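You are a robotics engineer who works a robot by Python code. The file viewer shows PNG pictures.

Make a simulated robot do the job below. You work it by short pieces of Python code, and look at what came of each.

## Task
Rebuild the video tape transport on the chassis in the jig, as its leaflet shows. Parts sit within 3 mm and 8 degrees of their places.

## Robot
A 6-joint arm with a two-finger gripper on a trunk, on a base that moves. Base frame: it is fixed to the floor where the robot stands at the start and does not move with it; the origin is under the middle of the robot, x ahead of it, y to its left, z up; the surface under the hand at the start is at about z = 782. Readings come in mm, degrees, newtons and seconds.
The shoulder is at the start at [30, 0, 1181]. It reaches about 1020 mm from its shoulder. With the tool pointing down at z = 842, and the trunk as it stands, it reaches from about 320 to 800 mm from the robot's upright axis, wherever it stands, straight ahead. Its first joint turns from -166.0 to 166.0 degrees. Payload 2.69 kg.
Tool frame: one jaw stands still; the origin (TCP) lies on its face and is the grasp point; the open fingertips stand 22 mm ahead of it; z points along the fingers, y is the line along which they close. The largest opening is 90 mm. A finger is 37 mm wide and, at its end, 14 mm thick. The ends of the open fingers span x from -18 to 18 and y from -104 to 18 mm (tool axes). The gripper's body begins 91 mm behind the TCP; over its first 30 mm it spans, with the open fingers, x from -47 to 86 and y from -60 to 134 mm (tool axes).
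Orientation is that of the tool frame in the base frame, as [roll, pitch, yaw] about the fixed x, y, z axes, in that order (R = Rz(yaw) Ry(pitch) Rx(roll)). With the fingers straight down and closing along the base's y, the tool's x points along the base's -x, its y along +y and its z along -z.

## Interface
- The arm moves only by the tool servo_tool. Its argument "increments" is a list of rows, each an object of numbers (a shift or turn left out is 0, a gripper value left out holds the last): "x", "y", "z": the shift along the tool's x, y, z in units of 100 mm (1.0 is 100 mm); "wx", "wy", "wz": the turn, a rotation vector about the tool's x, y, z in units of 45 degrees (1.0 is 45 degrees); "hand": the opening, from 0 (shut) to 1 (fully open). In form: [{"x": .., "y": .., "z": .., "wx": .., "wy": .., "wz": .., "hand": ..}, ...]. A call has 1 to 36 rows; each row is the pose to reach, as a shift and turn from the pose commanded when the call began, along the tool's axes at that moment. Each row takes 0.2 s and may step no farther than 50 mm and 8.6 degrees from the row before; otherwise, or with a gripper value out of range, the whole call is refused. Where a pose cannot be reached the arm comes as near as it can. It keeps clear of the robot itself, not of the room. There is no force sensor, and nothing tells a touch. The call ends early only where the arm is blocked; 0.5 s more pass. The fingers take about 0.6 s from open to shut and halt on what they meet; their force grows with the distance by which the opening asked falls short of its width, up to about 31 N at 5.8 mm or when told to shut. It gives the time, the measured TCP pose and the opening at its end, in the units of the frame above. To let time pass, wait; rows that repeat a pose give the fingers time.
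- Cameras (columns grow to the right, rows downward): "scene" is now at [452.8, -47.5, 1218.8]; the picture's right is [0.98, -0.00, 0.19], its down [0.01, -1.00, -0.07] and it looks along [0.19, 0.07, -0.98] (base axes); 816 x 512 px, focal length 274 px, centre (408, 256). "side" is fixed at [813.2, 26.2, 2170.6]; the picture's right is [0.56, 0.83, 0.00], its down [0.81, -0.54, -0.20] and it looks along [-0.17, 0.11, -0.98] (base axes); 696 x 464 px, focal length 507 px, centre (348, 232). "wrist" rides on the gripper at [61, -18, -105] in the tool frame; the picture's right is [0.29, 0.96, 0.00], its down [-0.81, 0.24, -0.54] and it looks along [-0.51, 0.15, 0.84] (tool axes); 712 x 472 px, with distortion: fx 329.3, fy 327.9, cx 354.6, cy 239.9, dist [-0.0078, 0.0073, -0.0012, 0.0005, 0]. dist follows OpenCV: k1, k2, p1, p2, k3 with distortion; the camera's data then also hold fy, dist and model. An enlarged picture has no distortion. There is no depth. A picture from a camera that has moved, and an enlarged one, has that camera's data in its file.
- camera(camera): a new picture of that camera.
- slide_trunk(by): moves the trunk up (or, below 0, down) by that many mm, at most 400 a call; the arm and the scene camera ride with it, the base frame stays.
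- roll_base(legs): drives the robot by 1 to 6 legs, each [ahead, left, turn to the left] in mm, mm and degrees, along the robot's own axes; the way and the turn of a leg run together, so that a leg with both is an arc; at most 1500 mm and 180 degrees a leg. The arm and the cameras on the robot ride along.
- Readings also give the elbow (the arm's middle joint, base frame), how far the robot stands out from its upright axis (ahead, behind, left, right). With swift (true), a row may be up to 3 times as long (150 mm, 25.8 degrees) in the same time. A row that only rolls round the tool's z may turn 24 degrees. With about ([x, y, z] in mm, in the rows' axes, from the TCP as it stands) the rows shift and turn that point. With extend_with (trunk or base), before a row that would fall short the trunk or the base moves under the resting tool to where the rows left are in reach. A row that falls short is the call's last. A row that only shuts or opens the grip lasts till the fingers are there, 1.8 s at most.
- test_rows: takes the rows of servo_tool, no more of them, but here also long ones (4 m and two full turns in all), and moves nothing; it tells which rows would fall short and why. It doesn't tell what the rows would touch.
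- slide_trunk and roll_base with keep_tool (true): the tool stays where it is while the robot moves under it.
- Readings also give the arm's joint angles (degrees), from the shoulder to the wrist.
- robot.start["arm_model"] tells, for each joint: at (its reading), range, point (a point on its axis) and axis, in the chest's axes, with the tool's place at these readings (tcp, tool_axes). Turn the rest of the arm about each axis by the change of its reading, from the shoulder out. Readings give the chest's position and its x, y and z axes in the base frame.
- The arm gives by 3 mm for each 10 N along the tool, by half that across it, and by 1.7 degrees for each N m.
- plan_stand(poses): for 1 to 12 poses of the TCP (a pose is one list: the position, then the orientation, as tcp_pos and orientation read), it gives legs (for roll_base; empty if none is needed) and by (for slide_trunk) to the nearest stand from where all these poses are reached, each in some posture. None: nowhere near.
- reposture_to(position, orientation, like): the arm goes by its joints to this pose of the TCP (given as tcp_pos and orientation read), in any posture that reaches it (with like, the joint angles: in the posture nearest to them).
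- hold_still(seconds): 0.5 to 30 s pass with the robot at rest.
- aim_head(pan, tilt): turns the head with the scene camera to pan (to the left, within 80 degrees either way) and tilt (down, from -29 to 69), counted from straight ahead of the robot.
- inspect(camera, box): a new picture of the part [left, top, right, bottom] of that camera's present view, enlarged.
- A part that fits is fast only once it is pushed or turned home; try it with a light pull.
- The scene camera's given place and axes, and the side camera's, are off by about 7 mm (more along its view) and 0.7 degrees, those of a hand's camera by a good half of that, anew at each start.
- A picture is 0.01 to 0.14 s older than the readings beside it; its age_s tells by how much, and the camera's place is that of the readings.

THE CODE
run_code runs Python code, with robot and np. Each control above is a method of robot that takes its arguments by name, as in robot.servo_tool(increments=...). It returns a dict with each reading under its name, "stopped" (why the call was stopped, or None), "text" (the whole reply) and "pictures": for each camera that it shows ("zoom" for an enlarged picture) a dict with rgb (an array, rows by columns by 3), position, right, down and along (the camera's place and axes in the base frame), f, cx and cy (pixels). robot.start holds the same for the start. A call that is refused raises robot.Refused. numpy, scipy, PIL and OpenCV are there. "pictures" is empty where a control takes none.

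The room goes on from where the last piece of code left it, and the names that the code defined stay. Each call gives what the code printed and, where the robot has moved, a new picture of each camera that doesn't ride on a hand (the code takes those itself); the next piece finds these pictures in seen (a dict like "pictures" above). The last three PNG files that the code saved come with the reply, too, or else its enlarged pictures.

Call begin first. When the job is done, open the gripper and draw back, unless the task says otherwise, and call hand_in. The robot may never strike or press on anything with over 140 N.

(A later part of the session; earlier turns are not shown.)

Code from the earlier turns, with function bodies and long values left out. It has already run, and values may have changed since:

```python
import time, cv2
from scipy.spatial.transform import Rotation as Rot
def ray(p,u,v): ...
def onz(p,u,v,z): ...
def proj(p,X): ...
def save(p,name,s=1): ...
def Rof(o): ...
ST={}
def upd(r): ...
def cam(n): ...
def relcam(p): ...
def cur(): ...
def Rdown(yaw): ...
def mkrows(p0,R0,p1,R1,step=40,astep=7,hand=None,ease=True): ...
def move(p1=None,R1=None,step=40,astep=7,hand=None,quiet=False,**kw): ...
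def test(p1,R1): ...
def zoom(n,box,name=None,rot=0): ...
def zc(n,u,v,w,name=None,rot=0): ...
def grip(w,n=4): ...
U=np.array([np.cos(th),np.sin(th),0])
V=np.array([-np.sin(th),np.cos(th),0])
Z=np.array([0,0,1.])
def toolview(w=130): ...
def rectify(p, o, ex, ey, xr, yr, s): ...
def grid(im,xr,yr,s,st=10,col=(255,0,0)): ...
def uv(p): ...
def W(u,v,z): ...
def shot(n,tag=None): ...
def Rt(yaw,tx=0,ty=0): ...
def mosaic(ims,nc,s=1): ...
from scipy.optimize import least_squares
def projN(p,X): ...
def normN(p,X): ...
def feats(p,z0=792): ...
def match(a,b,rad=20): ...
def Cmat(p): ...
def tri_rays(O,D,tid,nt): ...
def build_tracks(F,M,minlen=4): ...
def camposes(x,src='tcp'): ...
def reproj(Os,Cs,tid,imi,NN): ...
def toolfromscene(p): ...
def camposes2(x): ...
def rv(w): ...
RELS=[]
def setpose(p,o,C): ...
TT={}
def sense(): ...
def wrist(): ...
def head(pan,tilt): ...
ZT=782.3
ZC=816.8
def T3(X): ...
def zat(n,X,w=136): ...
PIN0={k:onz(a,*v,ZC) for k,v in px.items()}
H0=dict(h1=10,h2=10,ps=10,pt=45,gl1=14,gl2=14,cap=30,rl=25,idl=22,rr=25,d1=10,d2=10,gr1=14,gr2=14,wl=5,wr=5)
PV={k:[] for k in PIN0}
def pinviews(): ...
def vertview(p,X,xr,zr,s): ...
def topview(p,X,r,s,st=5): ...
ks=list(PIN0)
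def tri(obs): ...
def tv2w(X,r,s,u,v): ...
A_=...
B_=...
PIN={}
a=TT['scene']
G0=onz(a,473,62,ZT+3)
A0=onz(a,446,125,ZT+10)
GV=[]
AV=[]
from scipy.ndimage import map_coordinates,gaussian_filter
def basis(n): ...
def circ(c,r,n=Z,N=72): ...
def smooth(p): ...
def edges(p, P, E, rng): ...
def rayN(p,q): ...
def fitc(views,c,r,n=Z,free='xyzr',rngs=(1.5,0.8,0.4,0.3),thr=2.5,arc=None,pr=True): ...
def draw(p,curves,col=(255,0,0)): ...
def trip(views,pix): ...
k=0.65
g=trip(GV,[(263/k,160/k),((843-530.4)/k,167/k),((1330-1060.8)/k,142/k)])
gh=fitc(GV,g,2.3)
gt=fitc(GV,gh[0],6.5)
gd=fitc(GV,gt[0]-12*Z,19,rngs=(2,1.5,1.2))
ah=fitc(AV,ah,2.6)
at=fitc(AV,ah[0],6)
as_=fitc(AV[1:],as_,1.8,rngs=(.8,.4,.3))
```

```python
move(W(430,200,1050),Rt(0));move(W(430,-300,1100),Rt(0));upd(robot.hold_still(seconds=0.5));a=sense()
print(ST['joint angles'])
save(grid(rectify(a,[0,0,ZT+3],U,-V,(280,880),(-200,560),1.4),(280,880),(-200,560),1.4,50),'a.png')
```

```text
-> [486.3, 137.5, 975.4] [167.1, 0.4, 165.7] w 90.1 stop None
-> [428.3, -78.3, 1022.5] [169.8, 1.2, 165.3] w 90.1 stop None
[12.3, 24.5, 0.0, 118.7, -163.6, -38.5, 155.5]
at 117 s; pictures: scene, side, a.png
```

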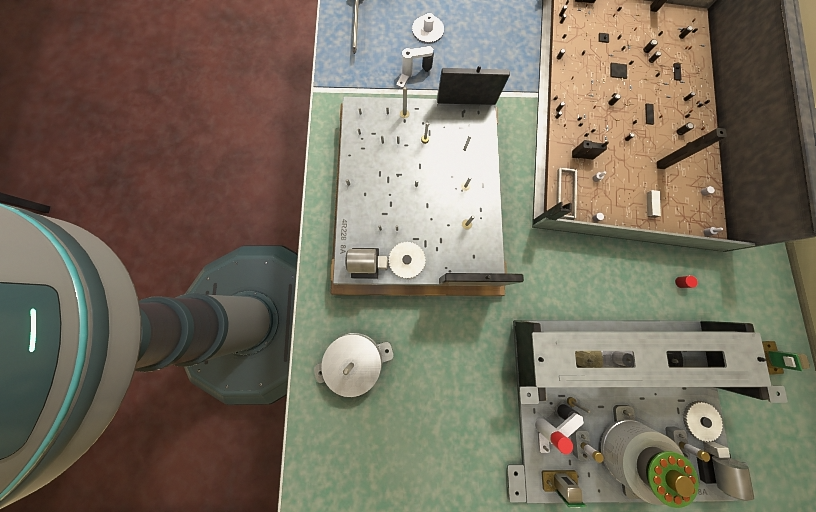

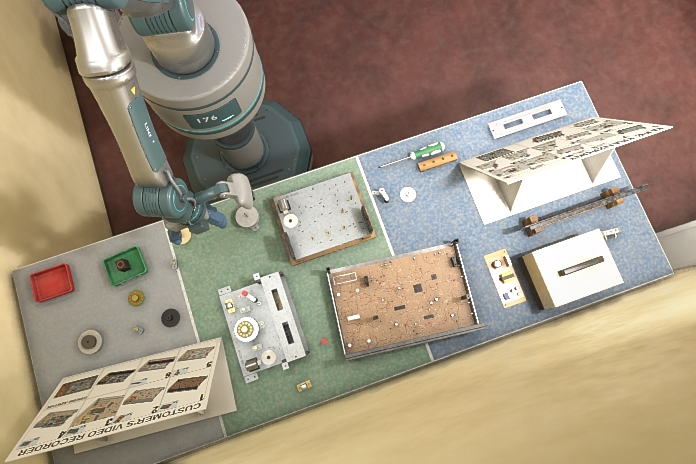

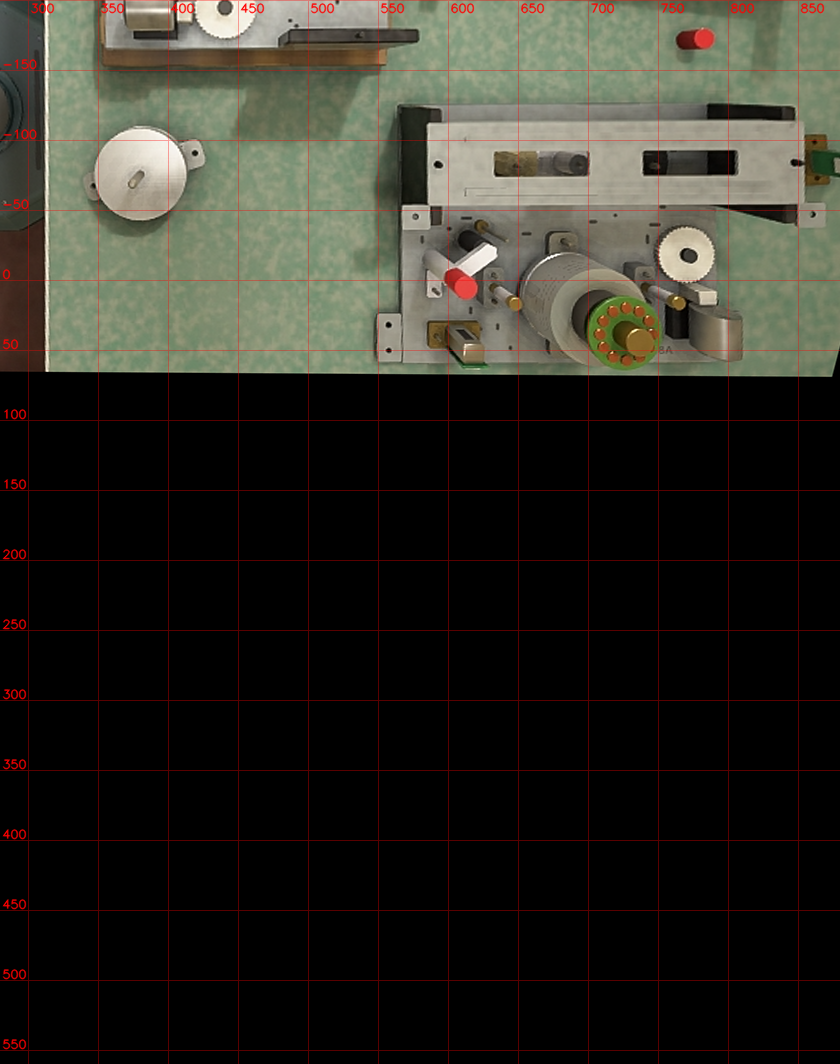

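```python
t,R=cur()
test(t+[0,0,150],R)
r=move(t+[0,0,150],R);print(r['text'])
```

```text
would fall short: row 3, 4 (row 3: joint 4 at its end (1 is at the shoulder); short by 26.0 mm and 2.0 degrees; another posture of the arm reaches the last pose; with extend_with the robot looks for a place from which the rows are in reach)
-> [429.0, -79.2, 1107.7] [168.1, 2.2, 165.1] w 90.1 stop None
t: 118.4
tcp_pos: [429.0, -79.2, 1107.7]
orientation: [168.1, 2.2, 165.1]
gripper_width: 90.1
joint angles: [13.3, 16.3, 0.0, 114.9, -164.0, -50.2, 157.2]
elbow: [132.6, 17.8, 1558.4]
out of reach, approached as far as the arm can: row 3 (row 3: joint 4 at its end (1 is at the shoulder); short by 27.0 mm and 2.0 degrees)
joints allow a turn about the tool's z of: [10.0, -330.0]
trunk travel left (down, up): [-250.0, 290.0]
robot x, y, heading: [-33.6, 92.3, -13.7]
stands out: [540.0, 270.0, 270.0, 270.0]
chest position: [-30.4, 91.9, 1182.1]
chest axes: [[0.9713, -0.2378, -0.0027], [0.2378, 0.9713, 0.0005], [0.0025, -0.0012, 1.0]]
head pan, tilt: [0.0, 0.1]
at 118 s; pictures: scene, side
```

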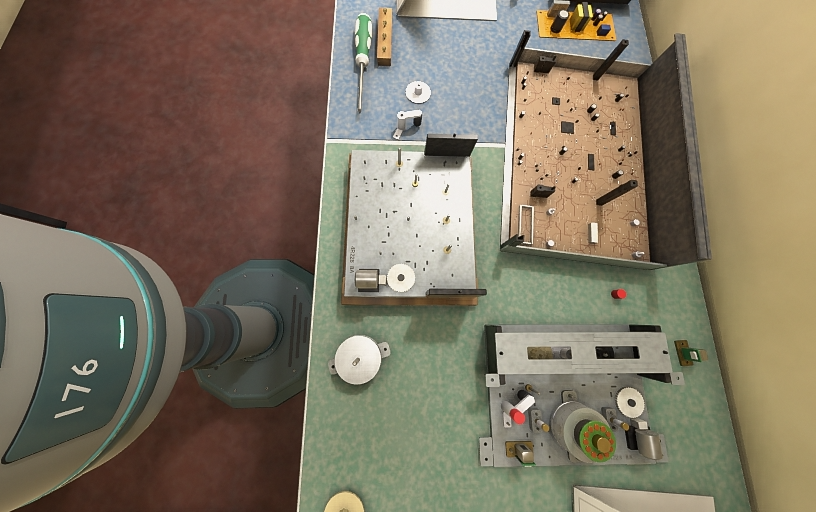

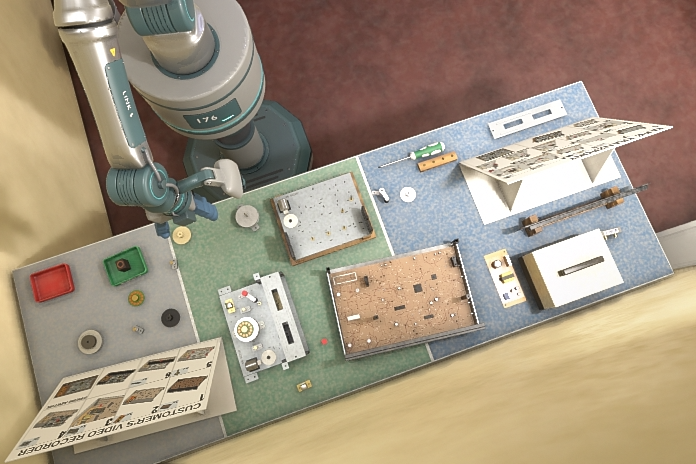

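```python
r=upd(robot.reposture_to(position=[float(v) for v in W(430,120,1160)],orientation=[180,0,165.3],like=[-3,15,0,110,0,55,3]));print(r['text'])
class Short(Exception): pass
def move(p1=None,R1=None,step=40,astep=7,hand=None,quiet=False,check=True):
    sense();p0,R0=TT['t'],TT['R']
    if p1 is None:p1=p0
    if R1 is None:R1=R0
    p1=np.array(p1,float)
    rows=mkrows(p0,R0,p1,R1,step,astep,hand)
    if len(rows)>36:
        f=35/len(rows)
        move(p0+(p1-p0)*f,R0@rv(Rot.from_matrix(R0.T@R1).as_rotvec(degrees=True)*f),step,astep,hand,True)
        return move(p1,R1,step,astep,hand,quiet)
    if check:
        tx=robot.test_rows(increments=rows)['text']
        if 'every row is in reach' not in tx: raise Short(tx)
    r=upd(robot.servo_tool(increments=rows));sense()
    e=TT['t']-p1;ea=Rot.from_matrix(TT['R']@R1.T).as_rotvec(degrees=True)
    if not quiet: print('->',T3(TT['t']),'err',T3(e),T3(ea),'w',r['gripper_width'],'j',r['joint angles'])
    if r['stopped'] or 'out of reach' in r['text']: raise Short(r['text'])
    return r
move(W(430,-300,1100),Rt(0));upd(robot.hold_still(seconds=0.5));a=sense()
save(grid(rectify(a,[0,0,ZT+3],U,-V,(280,880),(-200,560),1.4),(280,880),(-200,560),1.4,50),'a.png')
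```

```text
t: 122.8
tcp_pos: [446.1, 7.4, 1160.0]
orientation: [-180.0, 0.0, 165.2]
gripper_width: 90.1
joint angles: [-3.9, 11.4, 0.0, 111.7, -0.1, 56.8, 5.0]
elbow: [112.1, 66.1, 1570.3]
trunk travel left (down, up): [-250.0, 290.0]
robot x, y, heading: [-33.6, 92.3, -13.7]
stands out: [535.0, 270.0, 270.0, 270.0]
chest position: [-30.5, 92.9, 1181.5]
chest axes: [[0.9713, -0.2378, -0.0023], [0.2378, 0.9713, -0.0001], [0.0023, -0.0004, 1.0]]
head pan, tilt: [0.0, 0.1]
-> [ 430.15 -301.37 1098.39] err [ 0.15 -1.37 -1.61] [-0.   -0.02 -0.08] w 90.1 j [41.1, 32.8, 0.0, 88.8, 0.1, 58.3, -40.1]
at 126 s; pictures: scene, side, a.png
```

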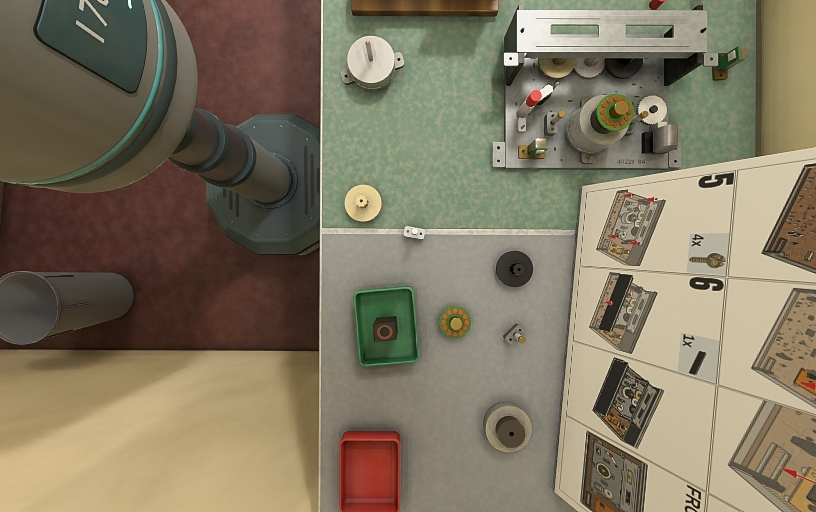

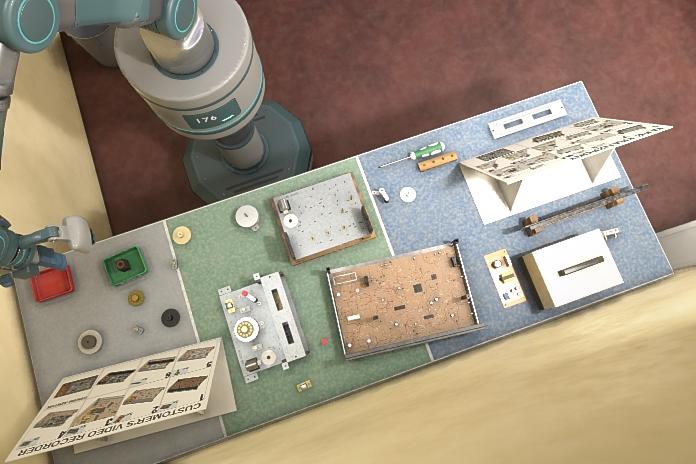

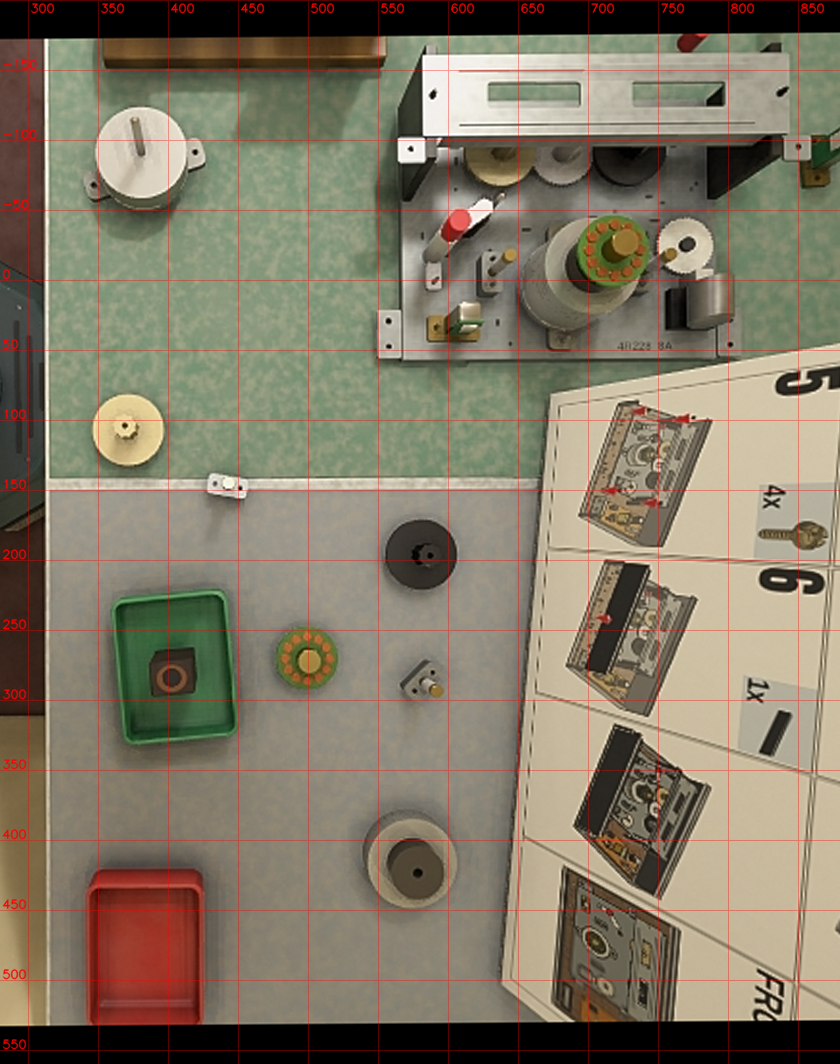

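```python
PARTS=dict(rb=(371,-107,795),g1=(442,-147,795),rk=(580,-196,795),st=(499,-270,790),g2=(581,-286,795),ud=(572,-413,795),ld=(383,80,800))
VW={k:[] for k in PARTS}
def look(keys,size=90):
    upd(robot.hold_still(seconds=0.6));a=sense()
    for k in keys:
        X=W(*PARTS[k]);q=proj(a,X)
        if not(30<q[0]<786 and 25<q[1]<487): print('skip',k);continue
        d=(X-a['position'])@a['along'];VW[k].append(zat('scene',X,max(136,size*273.5/d*1.6)))
move(W(500,-400,930),Rt(0));look(['rk','st','g2','ud','g1'],70)
move(W(370,-420,900),Rt(0));look(['rk','st','g2','ud'],70)
move(W(400,-230,900),Rt(0));look(['rb','g1','rk','st','g2'],70)
move(W(490,-170,930),Rt(0));look(['rb','g1','rk','ld'],80)
move(W(330,-90,930),Rt(0));look(['rb','ld'],80)
move(W(400,20,950),Rt(0));look(['ld'],80)
print({k:len(v) for k,v in VW.items()})
def crop(p,X,mm,n=380):
    q=proj(p,X);d=(X-p['position'])@p['along'];h=mm/2*p['f']/d
    M_=np.array([[2*h/n,0,q[0]-h-0.5],[0,2*h/n,q[1]-h-0.5]]);return cv2.warpAffine(np.ascontiguousarray(p['rgb']),M_,(n,n),flags=cv2.INTER_CUBIC|cv2.WARP_INVERSE_MAP)
def row(k,mm): 
    L=[crop(p,W(*PARTS[k]),mm) for p in VW[k]];return L+[np.zeros_like(L[0])]*(4-len(L))
save(mosaic(row('rb',70)+row('rk',70)+row('st',60),4),'a.png');save(mosaic(row('g1',50)+row('g2',50),4),'b.png');save(mosaic(row('ud',90)+row('ld',110),4),'c.png')
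```

```text
-> [ 498.66 -396.91  932.13] err [-1.34  3.09  2.13] [0.07 0.12 0.37] w 90.1 j [43.4, 60.6, 0.0, 62.8, 0.0, 56.6, -42.8]
-> [ 368.82 -421.22  899.89] err [-1.18 -1.22 -0.11] [ 0.05 -0.02 -0.05] w 90.1 j [52.9, 54.1, 0.0, 82.9, 0.1, 42.9, -52.0]
-> [ 402.23 -230.22  899.92] err [ 2.23 -0.22 -0.08] [-0.07 -0.15 -0.12] w 90.1 j [37.1, 43.7, 0.0, 107.1, 0.2, 28.9, -36.2]
skip st
skip g2
-> [ 489.16 -169.47  931.43] err [-0.84  0.53  1.43] [-0.07  0.09 -0.19] w 90.1 j [27.0, 44.1, 0.0, 98.4, -0.1, 37.3, -25.8]
-> [331.54 -91.05 927.97] err [ 1.54 -1.05 -2.03] [-0.14  0.06  0.34] w 90.1 j [26.8, 30.5, 0.0, 131.2, -0.4, 18.1, -25.8]
-> [399.4   21.95 948.58] err [-0.6   1.95 -1.42] [-0.3   0.11 -0.32] w 90.1 j [8.9, 29.9, 0.0, 125.7, -0.7, 24.3, -7.0]
{'rb': 3, 'g1': 3, 'rk': 4, 'st': 2, 'g2': 2, 'ud': 2, 'ld': 3}
at 138 s; pictures: scene, side, a.png, b.png, c.png
```

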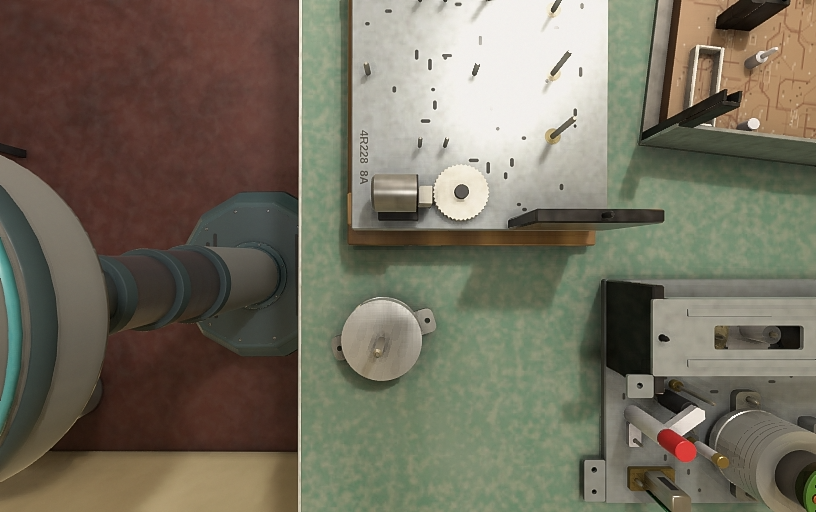

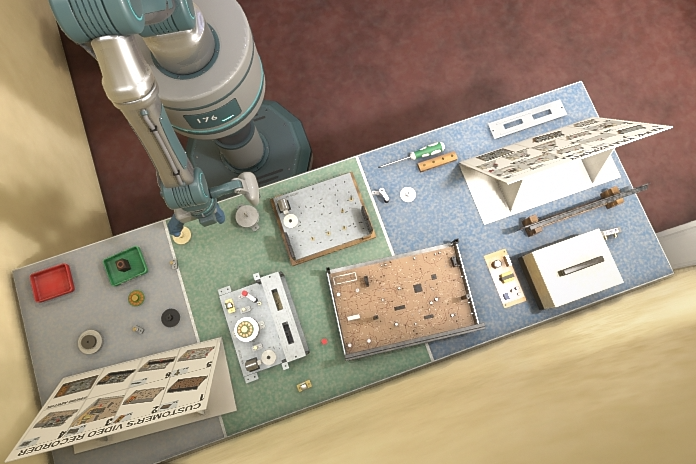

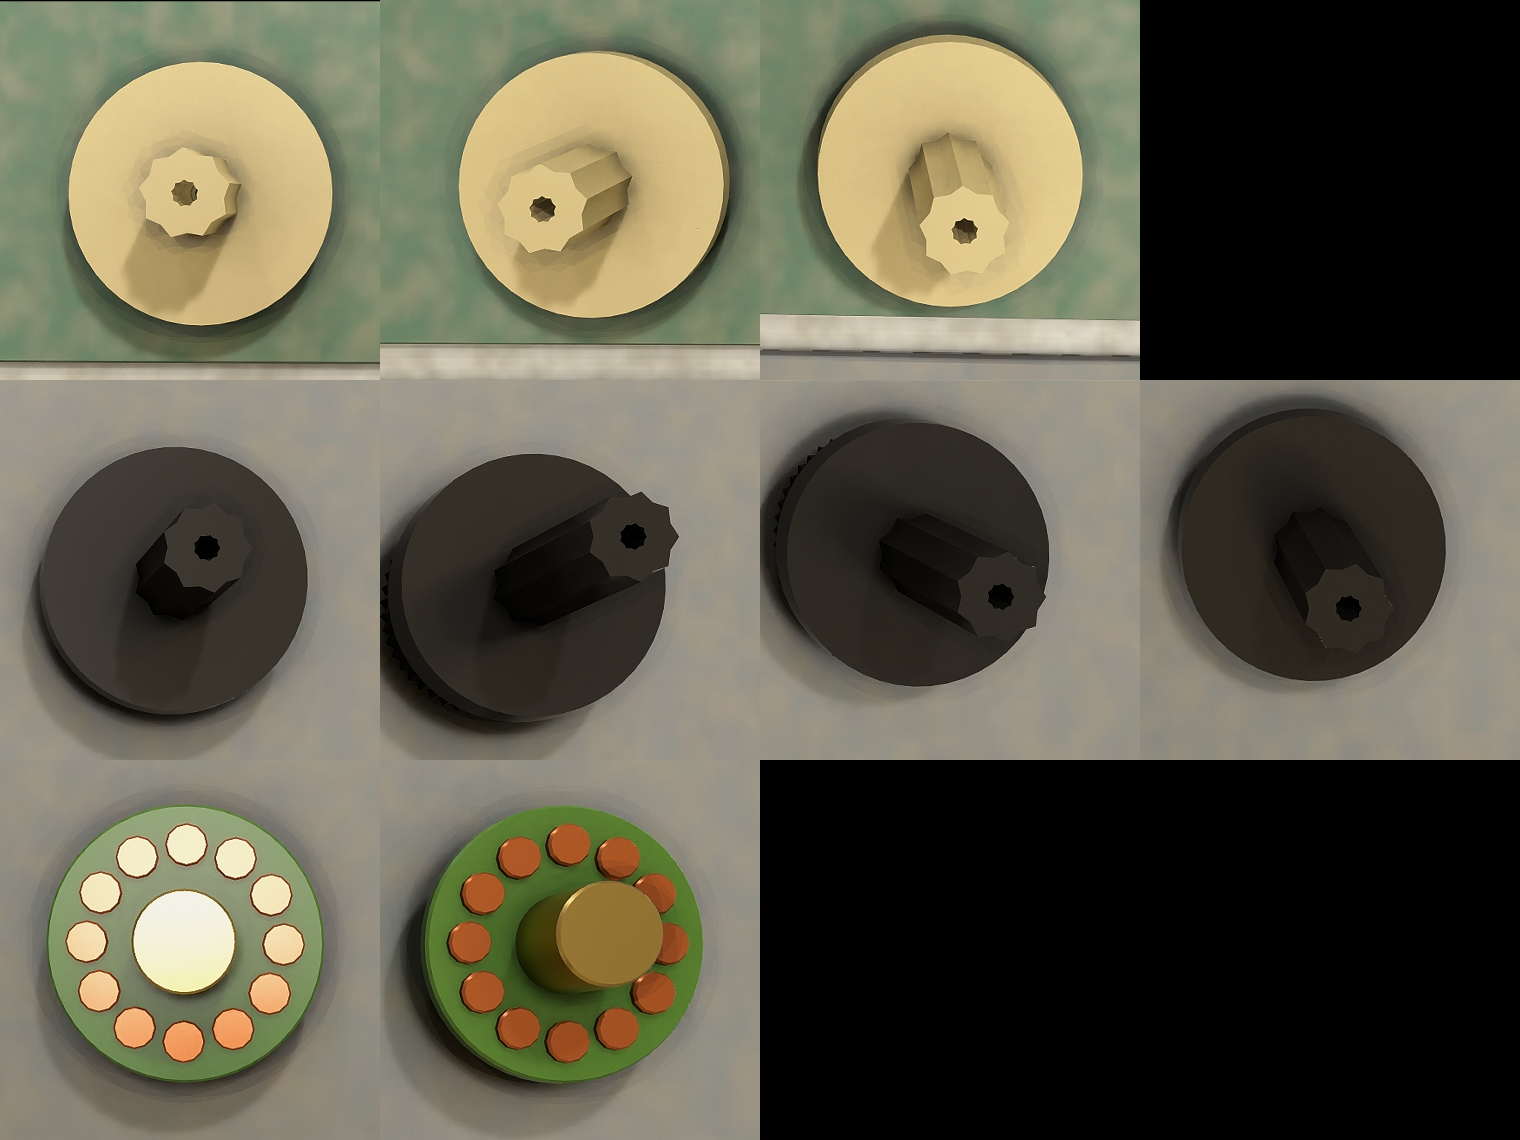

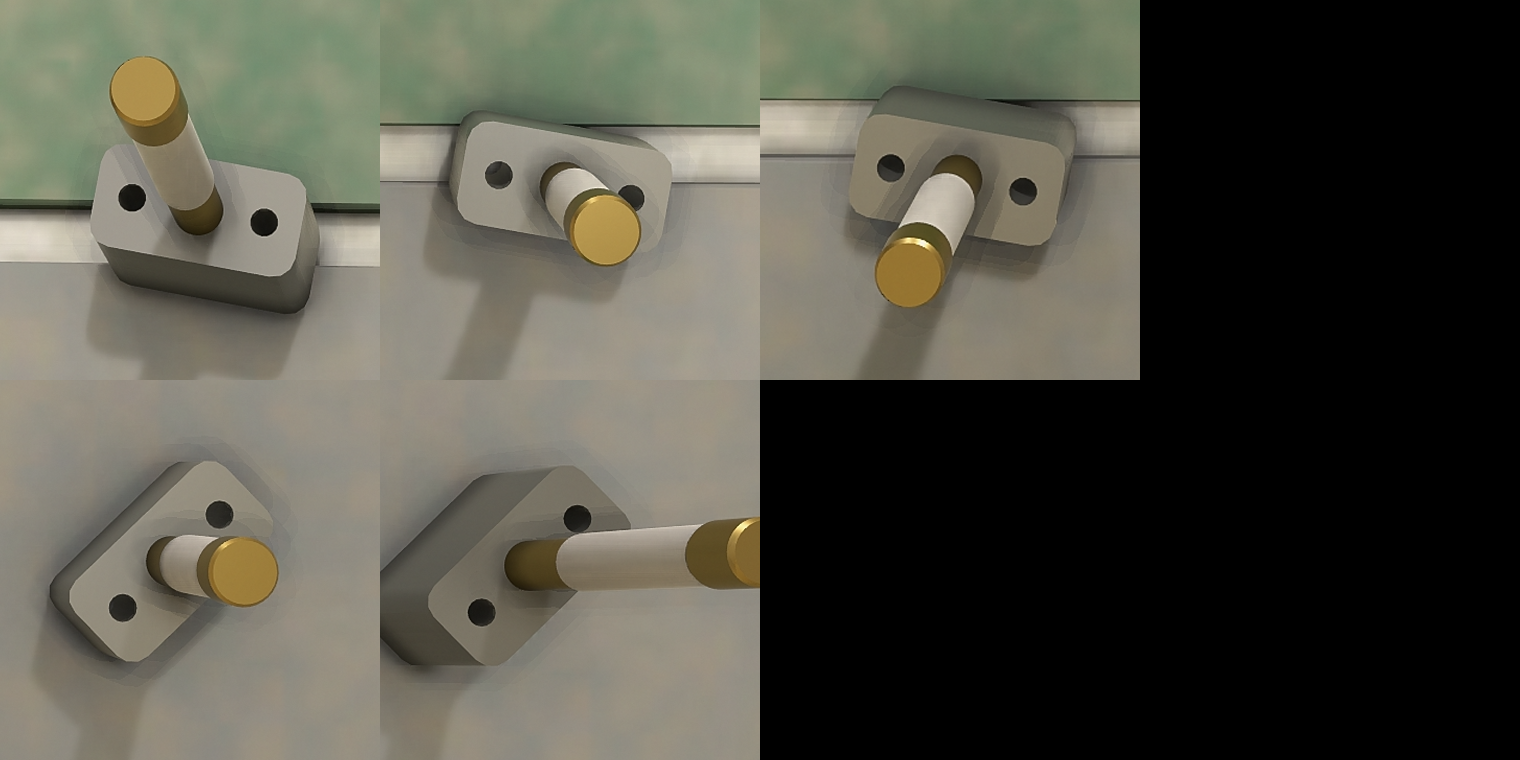

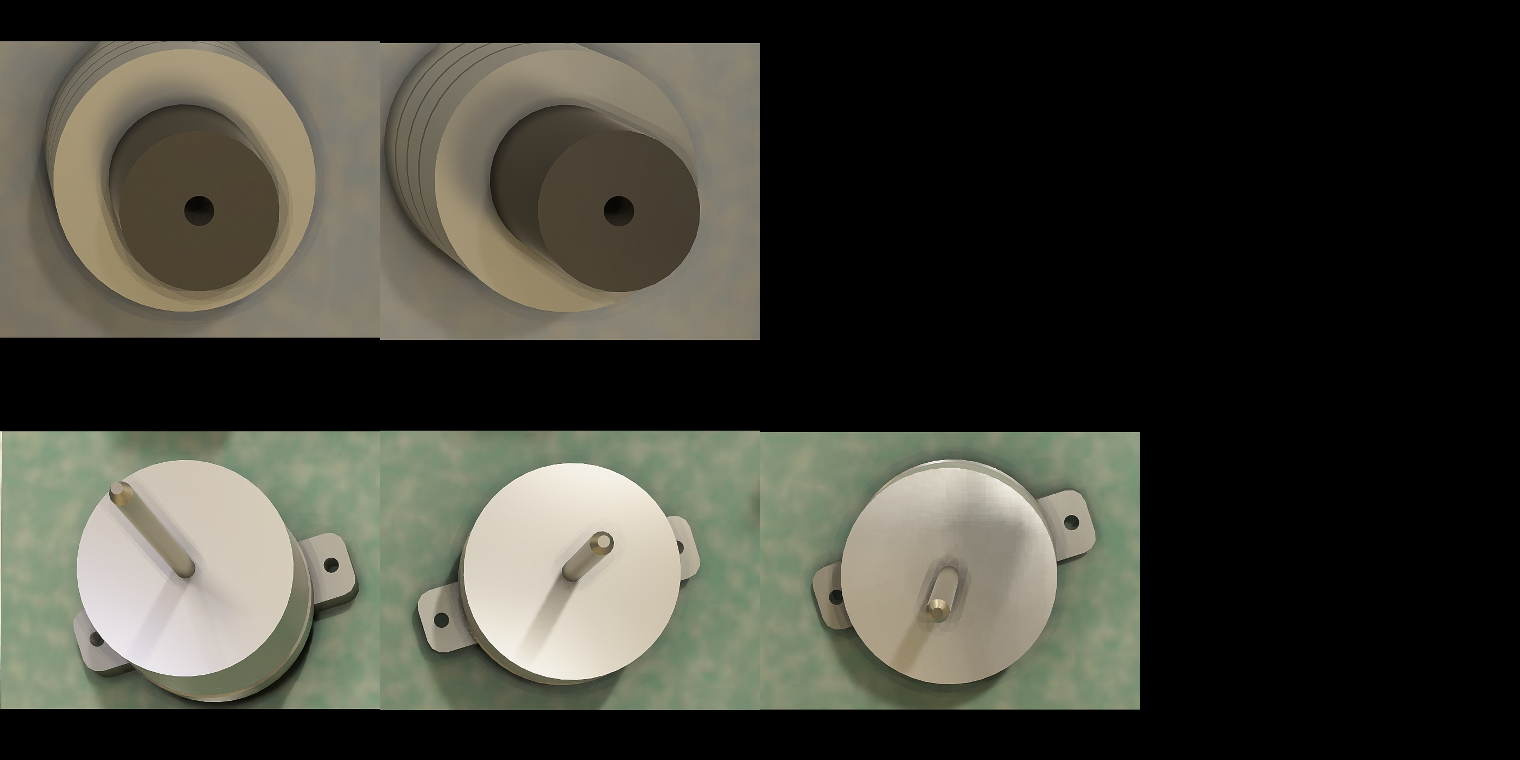

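```python
def c2r(p,X,mm,u,v,n=380):
    q=proj(p,X);d=(X-p['position'])@p['along'];h=mm/2*p['f']/d
    return (q[0]-h+(u%n)*2*h/n,q[1]-h+(v%n)*2*h/n)
def tc(k,mm,L):
    vs=[VW[k][i] for i,q in enumerate(L) if q];return trip(vs,[c2r(VW[k][i],W(*PARTS[k]),mm,*q) for i,q in enumerate(L) if q])
GEO={}
print('rb');h=tc('rb',70,[(184,193),(542,209),(964,231)]);GEO['rb_top']=fitc(VW['rb'],h,2.3);GEO['rb_disc']=fitc(VW['rb'],h-15*Z,25);fitc(VW['rb'],h,7.6,rngs=(1,1))
print('rk');h=tc('rk',70,[(207,547),(633,536),(1000,596),(1349,608)]);GEO['rk_top']=fitc(VW['rk'],h,2.3,thr=1.5);GEO['rk_disc']=fitc(VW['rk'],h-15*Z,25)
print('st');h=tc('st',60,[(184,941),(611,933)]);GEO['st_top']=fitc(VW['st'],h,7.7,rngs=(.4,.3));h=tc('st',60,[(185,943),(566,943)]);GEO['st_disc']=fitc(VW['st'],h,22,rngs=(.4,.3));h=tc('st',60,[(186,844),(570,844)]);fitc(VW['st'],h,3.2,rngs=(.4,.3))
print('g1');h=tc('g1',50,[(143,88),(605,229),(908,275)]);GEO['g1_top']=fitc(VW['g1'],h,3.6,rngs=(.3,.2))
GEO['g1_a']=fitc(VW['g1'],tc('g1',50,[(132,197),(499,174),(891,168)]),1.8,rngs=(.4,.3));GEO['g1_b']=fitc(VW['g1'],tc('g1',50,[(264,222),(630,198),(1023,191)]),1.8,rngs=(.4,.3))
print('g2');GEO['g2_a']=fitc(VW['g2'],tc('g2',50,[(122,607),(481,612)]),1.8,rngs=(.4,.3));GEO['g2_b']=fitc(VW['g2'],tc('g2',50,[(219,514),(577,518)]),1.8,rngs=(.4,.3))
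print('ud');h=tc('ud',90,[(199,211),(619,211)]);GEO['ud_top']=fitc(VW['ud'],h,3.3);fitc(VW['ud'],h,17.5);GEO['ud_disc']=fitc(VW['ud'],tc('ud',90,[(185,180),(566,181)]),31)
print('ld');GEO['ld_tip']=tc('ld',110,[(117,489),(604,541),(938,611)]);GEO['ld_disc']=fitc(VW['ld'],tc('ld',110,[(185,568),(572,571),(949,576)]),31)
GEO['ld_b']=fitc(VW['ld'][::2],tc('ld',110,[(331,565),None,(1071,522)]),2.3);GEO['ld_a']=fitc(VW['ld'][1:2],GEO['ld_b'][0]+2*np.r_[(GEO['ld_disc'][0]-GEO['ld_b'][0])[:2],0],2.3,free='xyr')
```

```text
rb
pt [ 371.81 -107.57  804.39] [0.03 0.03 0.01]
circle [ 371.84 -107.52  804.4 ] d 4.29 tilt [0. 0.] n [72, 72, 72] inl 0.82
circle [ 371.86 -107.53  789.91] d 49.95 tilt [0. 0.] n [72, 72, 72] inl 0.98
circle [ 371.9  -107.38  804.56] d 14.57 tilt [0. 0.] n [72, 72, 72] inl 0.23
rk
pt [ 579.26 -195.67  804.38] [0.07 0.1  0.11 0.01]
circle [ 579.11 -195.68  804.45] d 4.29 tilt [0. 0.] n [72, 71, 72, 72] inl 0.74
circle [ 579.12 -195.67  789.9 ] d 49.92 tilt [0. 0.] n [69, 63, 68, 70] inl 0.85
st
pt [ 498.22 -268.92  799.44] [0.05 0.05]
circle [ 498.15 -268.89  799.58] d 15.21 tilt [0. 0.] n [72, 65] inl 0.93
pt [ 498.2  -268.93  790.22] [0.01 0.01]
circle [ 498.2  -269.    789.65] d 43.87 tilt [0. 0.] n [37, 69] inl 0.70
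pt [ 498.13 -253.45  791.03] [0.07 0.07]
circle [ 498.12 -253.41  791.16] d 6.04 tilt [0. 0.] n [72, 64] inl 0.94
g1
pt [ 441.95 -147.26  814.39] [0.05 0.18 0.17]
circle [ 442.   -147.36  814.43] d 7.57 tilt [0. 0.] n [70, 69, 62] inl 0.99
pt [ 433.21 -145.79  791.49] [0.02 0.07 0.06]
circle [ 433.13 -145.83  791.45] d 3.68 tilt [0. 0.] n [72, 72, 72] inl 1.00
pt [ 450.88 -148.86  791.4 ] [0.03 0.02 0.02]
circle [ 450.87 -148.88  791.45] d 3.68 tilt [0. 0.] n [72, 56, 72] inl 0.96
g2
pt [ 573.37 -291.39  791.53] [0.09 0.09]
circle [ 573.39 -291.41  791.55] d 3.69 tilt [0. 0.] n [72, 72] inl 0.98
pt [ 586.14 -278.69  791.55] [0.06 0.06]
circle [ 586.15 -278.72  791.53] d 3.68 tilt [0. 0.] n [72, 69] inl 0.96
ud
pt [ 570.4  -410.4   805.56] [0.02 0.02]
circle [ 570.36 -410.37  805.5 ] d 6.73 tilt [0. 0.] n [72, 72] inl 1.00
circle [ 570.36 -410.33  805.5 ] d 35.85 tilt [0. 0.] n [68, 70] inl 0.96
pt [ 570.73 -410.62  795.22] [0.09 0.09]
circle [ 570.37 -410.35  795.49] d 61.90 tilt [0. 0.] n [72, 63] inl 0.95
ld
pt [382.97  79.24 831.5 ] [0.27 0.16 0.21]
pt [382.94  79.04 802.45] [0.06 0.07 0.02]
circle [382.82  79.1  802.4 ] d 61.94 tilt [0. 0.] n [70, 72, 72] inl 0.99
pt [418.94  90.81 786.19] [0.02 0.02]
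circle [418.96  90.8  786.38] d 4.66 tilt [0. 0.] n [72, 72] inl 0.99
circle [346.72  67.44 786.38] d 4.67 tilt [0. 0.] n [72] inl 0.99
at 138 s; pictures: none, as the robot has not moved
```

```python
move(W(430,200,1100),Rt(0))
r=upd(robot.slide_trunk(by=-120));print(r['text'])
move(W(440,400,960),Rt(90))
def inc(d,w=(0,0,0),n=1,rep=0,hand=None):
    # world-frame shift d (mm) and turn w (deg) of the commanded pose
    R=TT['R'];dt=R.T@np.array(d,float);wt=R.T@np.array(w,float)
    rows=[]
    for i in list(range(1,n+1))+[n]*rep:
        f=i/n;row=dict(x=dt[0]*f/100,y=dt[1]*f/100,z=dt[2]*f/100,wx=wt[0]*f/45,wy=wt[1]*f/45,wz=wt[2]*f/45)
        if hand is not None: row['hand']=hand/90
        rows.append({k:float(v) for k,v in row.items()})
    r=upd(robot.servo_tool(increments=rows));sense()
    if r['stopped'] or 'out of reach' in r['text']: raise Short(r['text'])
    return r
def dpose(t0,R0): return T3(TT['t']-t0),T3(Rot.from_matrix(TT['R']@R0.T).as_rotvec(degrees=True))
t0_,R0_=TT['t'],TT['R'];upd(robot.hold_still(seconds=1));sense();print('hold',dpose(t0_,R0_))
for d in [(0,0,0),(0.5,0,0),(0.5,0,0),(0.5,0,0),(-0.5,0,0),(-1,0,0),(0,1,0),(0,1,0),(0,-1,0),(0,0,-1),(0,0,-2),(0,0,-5),(0,0,-5),(0,0,-10),(0,0,1)]:
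    t0_,R0_=TT['t'],TT['R'];inc(W(*d));print(d,*dpose(t0_,R0_))
print(np.mean(RELS,0),np.std(RELS,0),len(RELS))
```

```text
-> [ 426.91  198.55 1102.63] err [-3.09 -1.45  2.63] [-0.07 -0.07  0.18] w 90.1 j [-13.5, 16.9, 0.0, 114.1, -0.1, 48.8, 14.3]
t: 142.1
tcp_pos: [461.5, 83.0, 984.8]
orientation: [180.0, 0.2, 165.4]
gripper_width: 90.1
joint angles: [-13.4, 16.8, 0.0, 114.1, -0.1, 48.9, 14.3]
elbow: [153.0, 86.7, 1440.3]
trunk travel left (down, up): [-130.0, 410.0]
robot x, y, heading: [-33.6, 92.3, -13.7]
stands out: [540.0, 270.0, 270.0, 270.0]
chest position: [-30.7, 91.3, 1060.5]
chest axes: [[0.9713, -0.2378, -0.0025], [0.2378, 0.9713, -0.0005], [0.0025, -0.0001, 1.0]]
head pan, tilt: [0.0, 0.1]
-> [440.39 400.61 959.81] err [ 0.39  0.61 -0.19] [-0.19 -0.02 -0.04] w 90.1 j [-33.4, 30.2, 0.0, 96.6, -0.2, 53.2, -55.4]
hold (array([0.07, 0.05, 0.04]), array([ 0.05, -0.02, -0.11]))
(0, 0, 0) [-0.   -0.01  0.  ] [ 0.   -0.   -0.01]
(0.5, 0, 0) [ 0.    0.01 -0.1 ] [-0.   -0.    0.01]
(0.5, 0, 0) [ 1.12 -0.01 -0.64] [-0.01  0.02  0.  ]
(0.5, 0, 0) [-0.08 -0.03  0.13] [ 0.01 -0.01 -0.  ]
(-0.5, 0, 0) [ 0.   -0.01  0.11] [-0. -0. -0.]
(-1, 0, 0) [-1.09 -0.07  0.64] [ 0.01 -0.02  0.  ]
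(0, 1, 0) [ 0.08  0.03 -0.12] [-0.    0.01  0.01]
(0, 1, 0) [ 0.02  1.01 -0.64] [-0.02  0.02 -0.01]
(0, -1, 0) [-0.09 -0.01  0.12] [ 0.01 -0.01  0.01]
(0, 0, -1) [0.01 0.   0.01] [ 0.   -0.01  0.  ]
(0, 0, -2) [-1.12 -0.09 -2.5 ] [-0.01  0.   -0.  ]
(0, 0, -5) [ 0.62  0.06 -5.97] [ 0.02 -0.01 -0.01]
(0, 0, -5) [ 0.    0.31 -4.04] [-0.02  0.02  0.01]
(0, 0, -10) [-0.29  0.04 -9.76] [ 0.01 -0.02  0.  ]
(0, 0, 1) [-0.01 -0.    0.48] [-0.    0.01 -0.  ]
[ 0.02 -0.37  0.14 -0.04  0.01  0.01] [0.67 0.63 0.68 0.05 0.07 0.06] 51
at 153 s; pictures: scene, side
```

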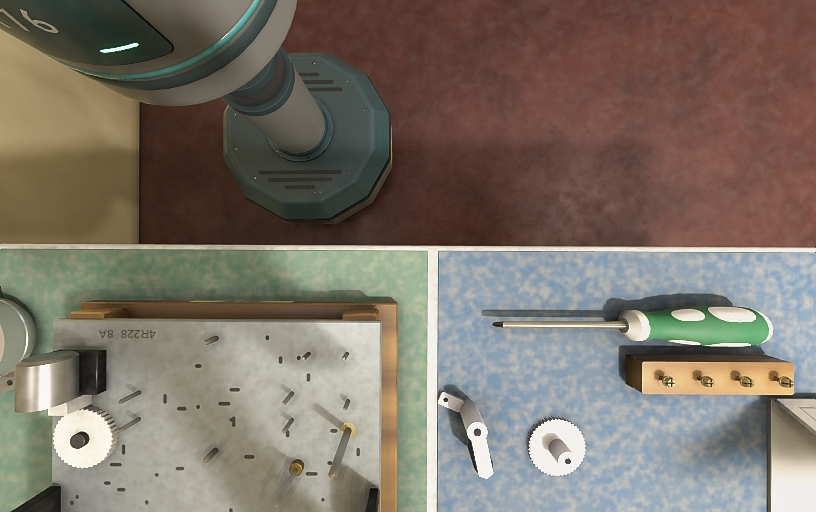

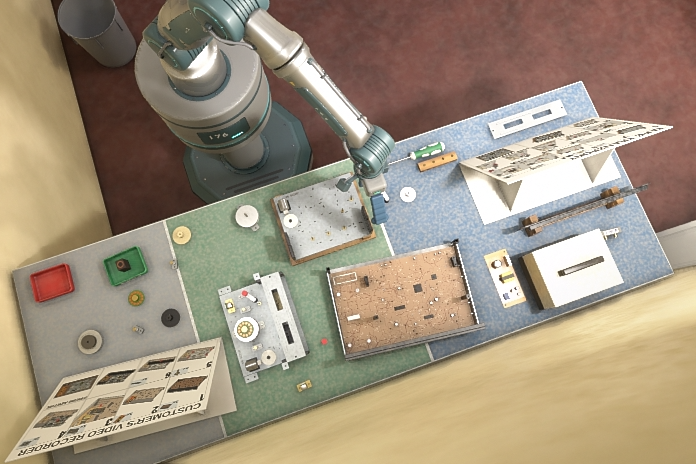

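```python
def hp(im):
    g=cv2.cvtColor(im,cv2.COLOR_RGB2GRAY).astype(np.float32);return cv2.GaussianBlur(g,(0,0),1.0)-cv2.GaussianBlur(g,(0,0),12)
def shift(a,b):
    Wm=np.eye(2,3,dtype=np.float32);cc,Wm=cv2.findTransformECC(hp(a),hp(b),Wm,cv2.MOTION_TRANSLATION,(3,60,1e-5),None,1);return Wm[:,2],cc
Xa=W(490,480,ZT+.2);Xb=W(345,440,ZT+.2)
def patches(): return [topview(zat('scene',X,136),X,14,8,0) for X in (Xa,Xb)]
sense();ref=patches();tA=TT['t']
for d in [(0.3,0,0)]*6+[(-0.3,0,0)]*6+[(0,0.3,0)]*6+[(0,-0.3,0)]*6:
    inc(W(*d));cu=patches();print(d,T3(TT['t']-tA),[np.round(shift(a,b)[0]/8*[-1,1],2) for a,b in zip(ref,cu)],ST['joint angles'])
save(np.hstack(ref),'a.png');save(np.hstack(cu),'b.png');save(np.hstack(cu),'c.png')
```

```text
(0.3, 0, 0) [ 1.03 -0.04  0.68] [array([0.26, 0.14]), array([0.01, 0.08])] [-33.5, 31.9, 0.0, 97.4, -0.2, 50.6, -55.3]
(0.3, 0, 0) [ 1.03 -0.05  0.58] [array([0.19, 0.06]), array([-0.03,  0.02])] [-33.5, 31.9, 0.0, 97.5, -0.2, 50.6, -55.3]
(0.3, 0, 0) [ 1.04 -0.05  0.59] [array([0.14, 0.03]), array([-0.05,  0.01])] [-33.5, 31.9, 0.0, 97.5, -0.2, 50.6, -55.3]
(0.3, 0, 0) [ 1.04 -0.05  0.59] [array([0.16, 0.05]), array([-0.05,  0.01])] [-33.5, 31.9, 0.0, 97.5, -0.2, 50.6, -55.3]
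(0.3, 0, 0) [ 2.06 -0.09 -0.05] [array([0.22, 0.08]), array([-0.11,  0.06])] [-33.5, 32.0, 0.0, 97.3, -0.2, 50.6, -55.3]
(0.3, 0, 0) [ 1.99 -0.11 -0.39] [array([0.24, 0.02]), array([-0.02,  0.03])] [-33.4, 32.0, 0.0, 97.3, -0.2, 50.5, -55.3]
(-0.3, 0, 0) [ 1.89 -0.13 -0.41] [array([ 0.21, -0.02]), array([-0.  ,  0.02])] [-33.4, 32.0, 0.0, 97.4, -0.2, 50.5, -55.3]
(-0.3, 0, 0) [ 1.89 -0.13 -0.41] [array([ 0.22, -0.02]), array([-0.01,  0.02])] [-33.4, 32.0, 0.0, 97.4, -0.2, 50.5, -55.3]
(-0.3, 0, 0) [ 0.9  -0.18  0.25] [array([ 0.1 , -0.06]), array([ 0.03, -0.01])] [-33.5, 31.9, 0.0, 97.5, -0.2, 50.5, -55.3]
(-0.3, 0, 0) [ 0.88 -0.18  0.11] [array([0.15, 0.06]), array([0.  , 0.06])] [-33.5, 31.9, 0.0, 97.5, -0.2, 50.5, -55.3]
(-0.3, 0, 0) [ 0.87 -0.18  0.09] [array([0.15, 0.05]), array([0.  , 0.06])] [-33.5, 31.9, 0.0, 97.5, -0.2, 50.5, -55.3]
(-0.3, 0, 0) [-0.12  0.88 -0.37] [array([-0.03,  0.06]), array([ 0.03, -0.06])] [-33.6, 31.9, 0.0, 97.6, -0.2, 50.4, -55.1]
(0, 0.3, 0) [-0.21  0.77  0.1 ] [array([-0.08,  0.14]), array([-0.  ,  0.03])] [-33.6, 31.8, 0.0, 97.6, -0.2, 50.5, -55.1]
(0, 0.3, 0) [-0.1   0.8   0.21] [array([-0.11,  0.21]), array([-0.06,  0.07])] [-33.6, 31.8, 0.0, 97.6, -0.2, 50.5, -55.1]
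(0, 0.3, 0) [-0.1   0.8   0.21] [array([-0.11,  0.2 ]), array([-0.05,  0.07])] [-33.6, 31.8, 0.0, 97.6, -0.2, 50.5, -55.1]
(0, 0.3, 0) [-0.11  0.8   0.09] [array([-0.05,  0.2 ]), array([-0.04,  0.07])] [-33.6, 31.8, 0.0, 97.6, -0.2, 50.5, -55.1]
(0, 0.3, 0) [-0.08  1.81 -0.43] [array([-0.14,  0.25]), array([-0.09, -0.03])] [-33.7, 32.0, 0.0, 97.5, -0.2, 50.5, -55.0]
(0, 0.3, 0) [-0.17  1.81 -0.41] [array([-0.08,  0.29]), array([-0.01,  0.01])] [-33.7, 31.9, 0.0, 97.5, -0.2, 50.5, -55.0]
(0, -0.3, 0) [-0.17  1.82 -0.41] [array([-0.06,  0.28]), array([-0.,  0.])] [-33.7, 31.9, 0.0, 97.5, -0.2, 50.5, -55.0]
(0, -0.3, 0) [0.85 0.64 0.17] [array([0.02, 0.24]), array([-0.07,  0.13])] [-33.6, 31.9, 0.0, 97.4, -0.2, 50.6, -55.2]
(0, -0.3, 0) [0.84 0.73 0.19] [array([0.11, 0.25]), array([-0.04,  0.09])] [-33.6, 31.9, 0.0, 97.4, -0.2, 50.6, -55.2]
(0, -0.3, 0) [0.84 0.73 0.21] [array([0.09, 0.2 ]), array([-0.04,  0.06])] [-33.6, 31.9, 0.0, 97.4, -0.2, 50.6, -55.2]
(0, -0.3, 0) [0.84 0.73 0.19] [array([0.08, 0.19]), array([-0.03,  0.05])] [-33.6, 31.9, 0.0, 97.4, -0.2, 50.6, -55.2]
(0, -0.3, 0) [ 0.14 -0.88  0.42] [array([-0.04, -0.  ]), array([-0.03,  0.12])] [-33.5, 31.7, 0.0, 97.7, -0.2, 50.4, -55.3]
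at 162 s; pictures: scene, side, a.png, b.png, c.png
```

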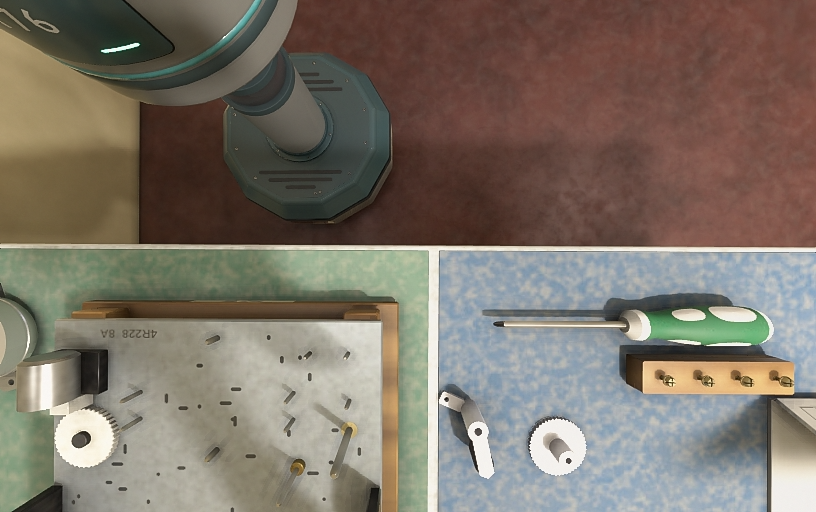

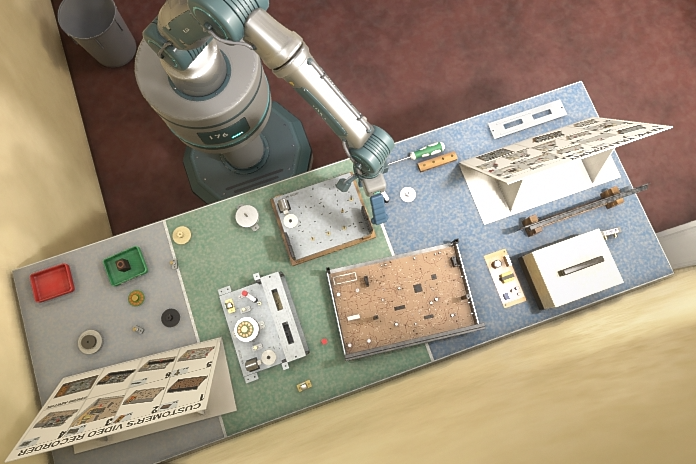

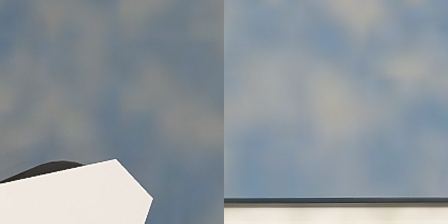

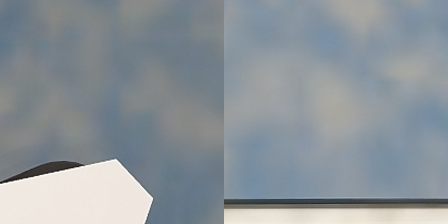

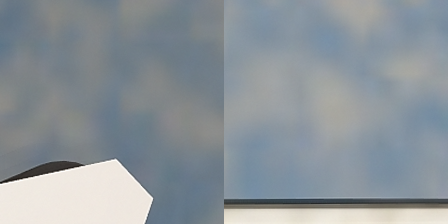

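```python
sense();tA,RA=TT['t'],TT['R']
for d,w in [((0,0,0),(0,0,0.15))]*7+[((0,0,0),(0,0.15,0))]*7+[((0,0,0),(0,-1.05,-1.05))]+[((0,0,-0.4),(0,0,0))]*8+[((0,0,0.4),(0,0,0))]*8:
    inc(W(*d),W(*w));print(d,w,*dpose(tA,RA))
```

```text
(0, 0, 0) (0, 0, 0.15) [ 0.06  0.11 -0.01] [-0.    0.01 -0.01]
(0, 0, 0) (0, 0, 0.15) [ 0.07  1.05 -0.5 ] [0.41 0.05 0.53]
(0, 0, 0) (0, 0, 0.15) [ 0.09  0.96 -0.51] [0.44 0.06 0.52]
(0, 0, 0) (0, 0, 0.15) [ 0.09  0.92 -0.51] [0.44 0.06 0.5 ]
(0, 0, 0) (0, 0, 0.15) [0.07 0.83 0.08] [0.38 0.11 1.  ]
(0, 0, 0) (0, 0, 0.15) [0.06 0.94 0.09] [0.38 0.11 1.01]
(0, 0, 0) (0, 0, 0.15) [ 0.13 -0.17 -0.42] [0.38 0.11 1.01]
(0, 0, 0) (0, 0.15, 0) [ 0.04 -0.21  0.19] [0.38 0.11 1.  ]
(0, 0, 0) (0, 0.15, 0) [ 0.14 -0.18  0.19] [0.38 0.11 1.  ]
(0, 0, 0) (0, 0.15, 0) [ 0.16  0.85 -0.43] [0.37 0.12 1.  ]
(0, 0, 0) (0, 0.15, 0) [-0.09  0.32 -0.41] [0.3  0.71 0.98]
(0, 0, 0) (0, 0.15, 0) [-0.14  0.22 -0.37] [0.3  0.69 1.  ]
(0, 0, 0) (0, 0.15, 0) [-0.04  0.26 -0.36] [0.3  0.68 1.  ]
(0, 0, 0) (0, 0.15, 0) [-0.03  0.27 -0.35] [0.31 0.68 1.  ]
(0, 0, 0) (0, -1.05, -1.05) [ 0.04  0.07 -0.12] [ 0.23 -0.09  0.17]
(0, 0, -0.4) (0, 0, 0) [ 0.03  0.1  -0.34] [ 0.22 -0.08  0.19]
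(0, 0, -0.4) (0, 0, 0) [ 0.    0.1  -0.98] [ 0.22 -0.06  0.2 ]
(0, 0, -0.4) (0, 0, 0) [-0.    0.1  -1.09] [ 0.22 -0.06  0.2 ]
(0, 0, -0.4) (0, 0, 0) [-0.07  1.08 -1.6 ] [ 0.21 -0.05  0.18]
(0, 0, -0.4) (0, 0, 0) [-0.03  1.03 -1.98] [ 0.22 -0.06  0.2 ]
(0, 0, -0.4) (0, 0, 0) [-0.11  0.89 -2.59] [ 0.21 -0.06  0.19]
(0, 0, -0.4) (0, 0, 0) [-0.2   0.86 -3.09] [ 0.21 -0.06  0.19]
(0, 0, -0.4) (0, 0, 0) [-0.21  0.86 -3.19] [ 0.21 -0.05  0.19]
(0, 0, 0.4) (0, 0, 0) [-0.2   0.86 -3.09] [ 0.21 -0.06  0.19]
(0, 0, 0.4) (0, 0, 0) [-0.2   0.87 -3.08] [ 0.22 -0.06  0.19]
(0, 0, 0.4) (0, 0, 0) [-0.2   0.87 -2.57] [ 0.22 -0.06  0.19]
(0, 0, 0.4) (0, 0, 0) [-0.26  0.75 -1.96] [ 0.22 -0.07  0.19]
(0, 0, 0.4) (0, 0, 0) [-0.27  0.75 -1.37] [ 0.22 -0.06  0.19]
(0, 0, 0.4) (0, 0, 0) [-0.27  0.75 -0.77] [ 0.22 -0.06  0.19]
(0, 0, 0.4) (0, 0, 0) [-0.17  0.78 -0.67] [ 0.22 -0.06  0.19]
(0, 0, 0.4) (0, 0, 0) [-0.17  0.78 -0.77] [ 0.22 -0.06  0.19]
at 174 s; pictures: scene, side
```

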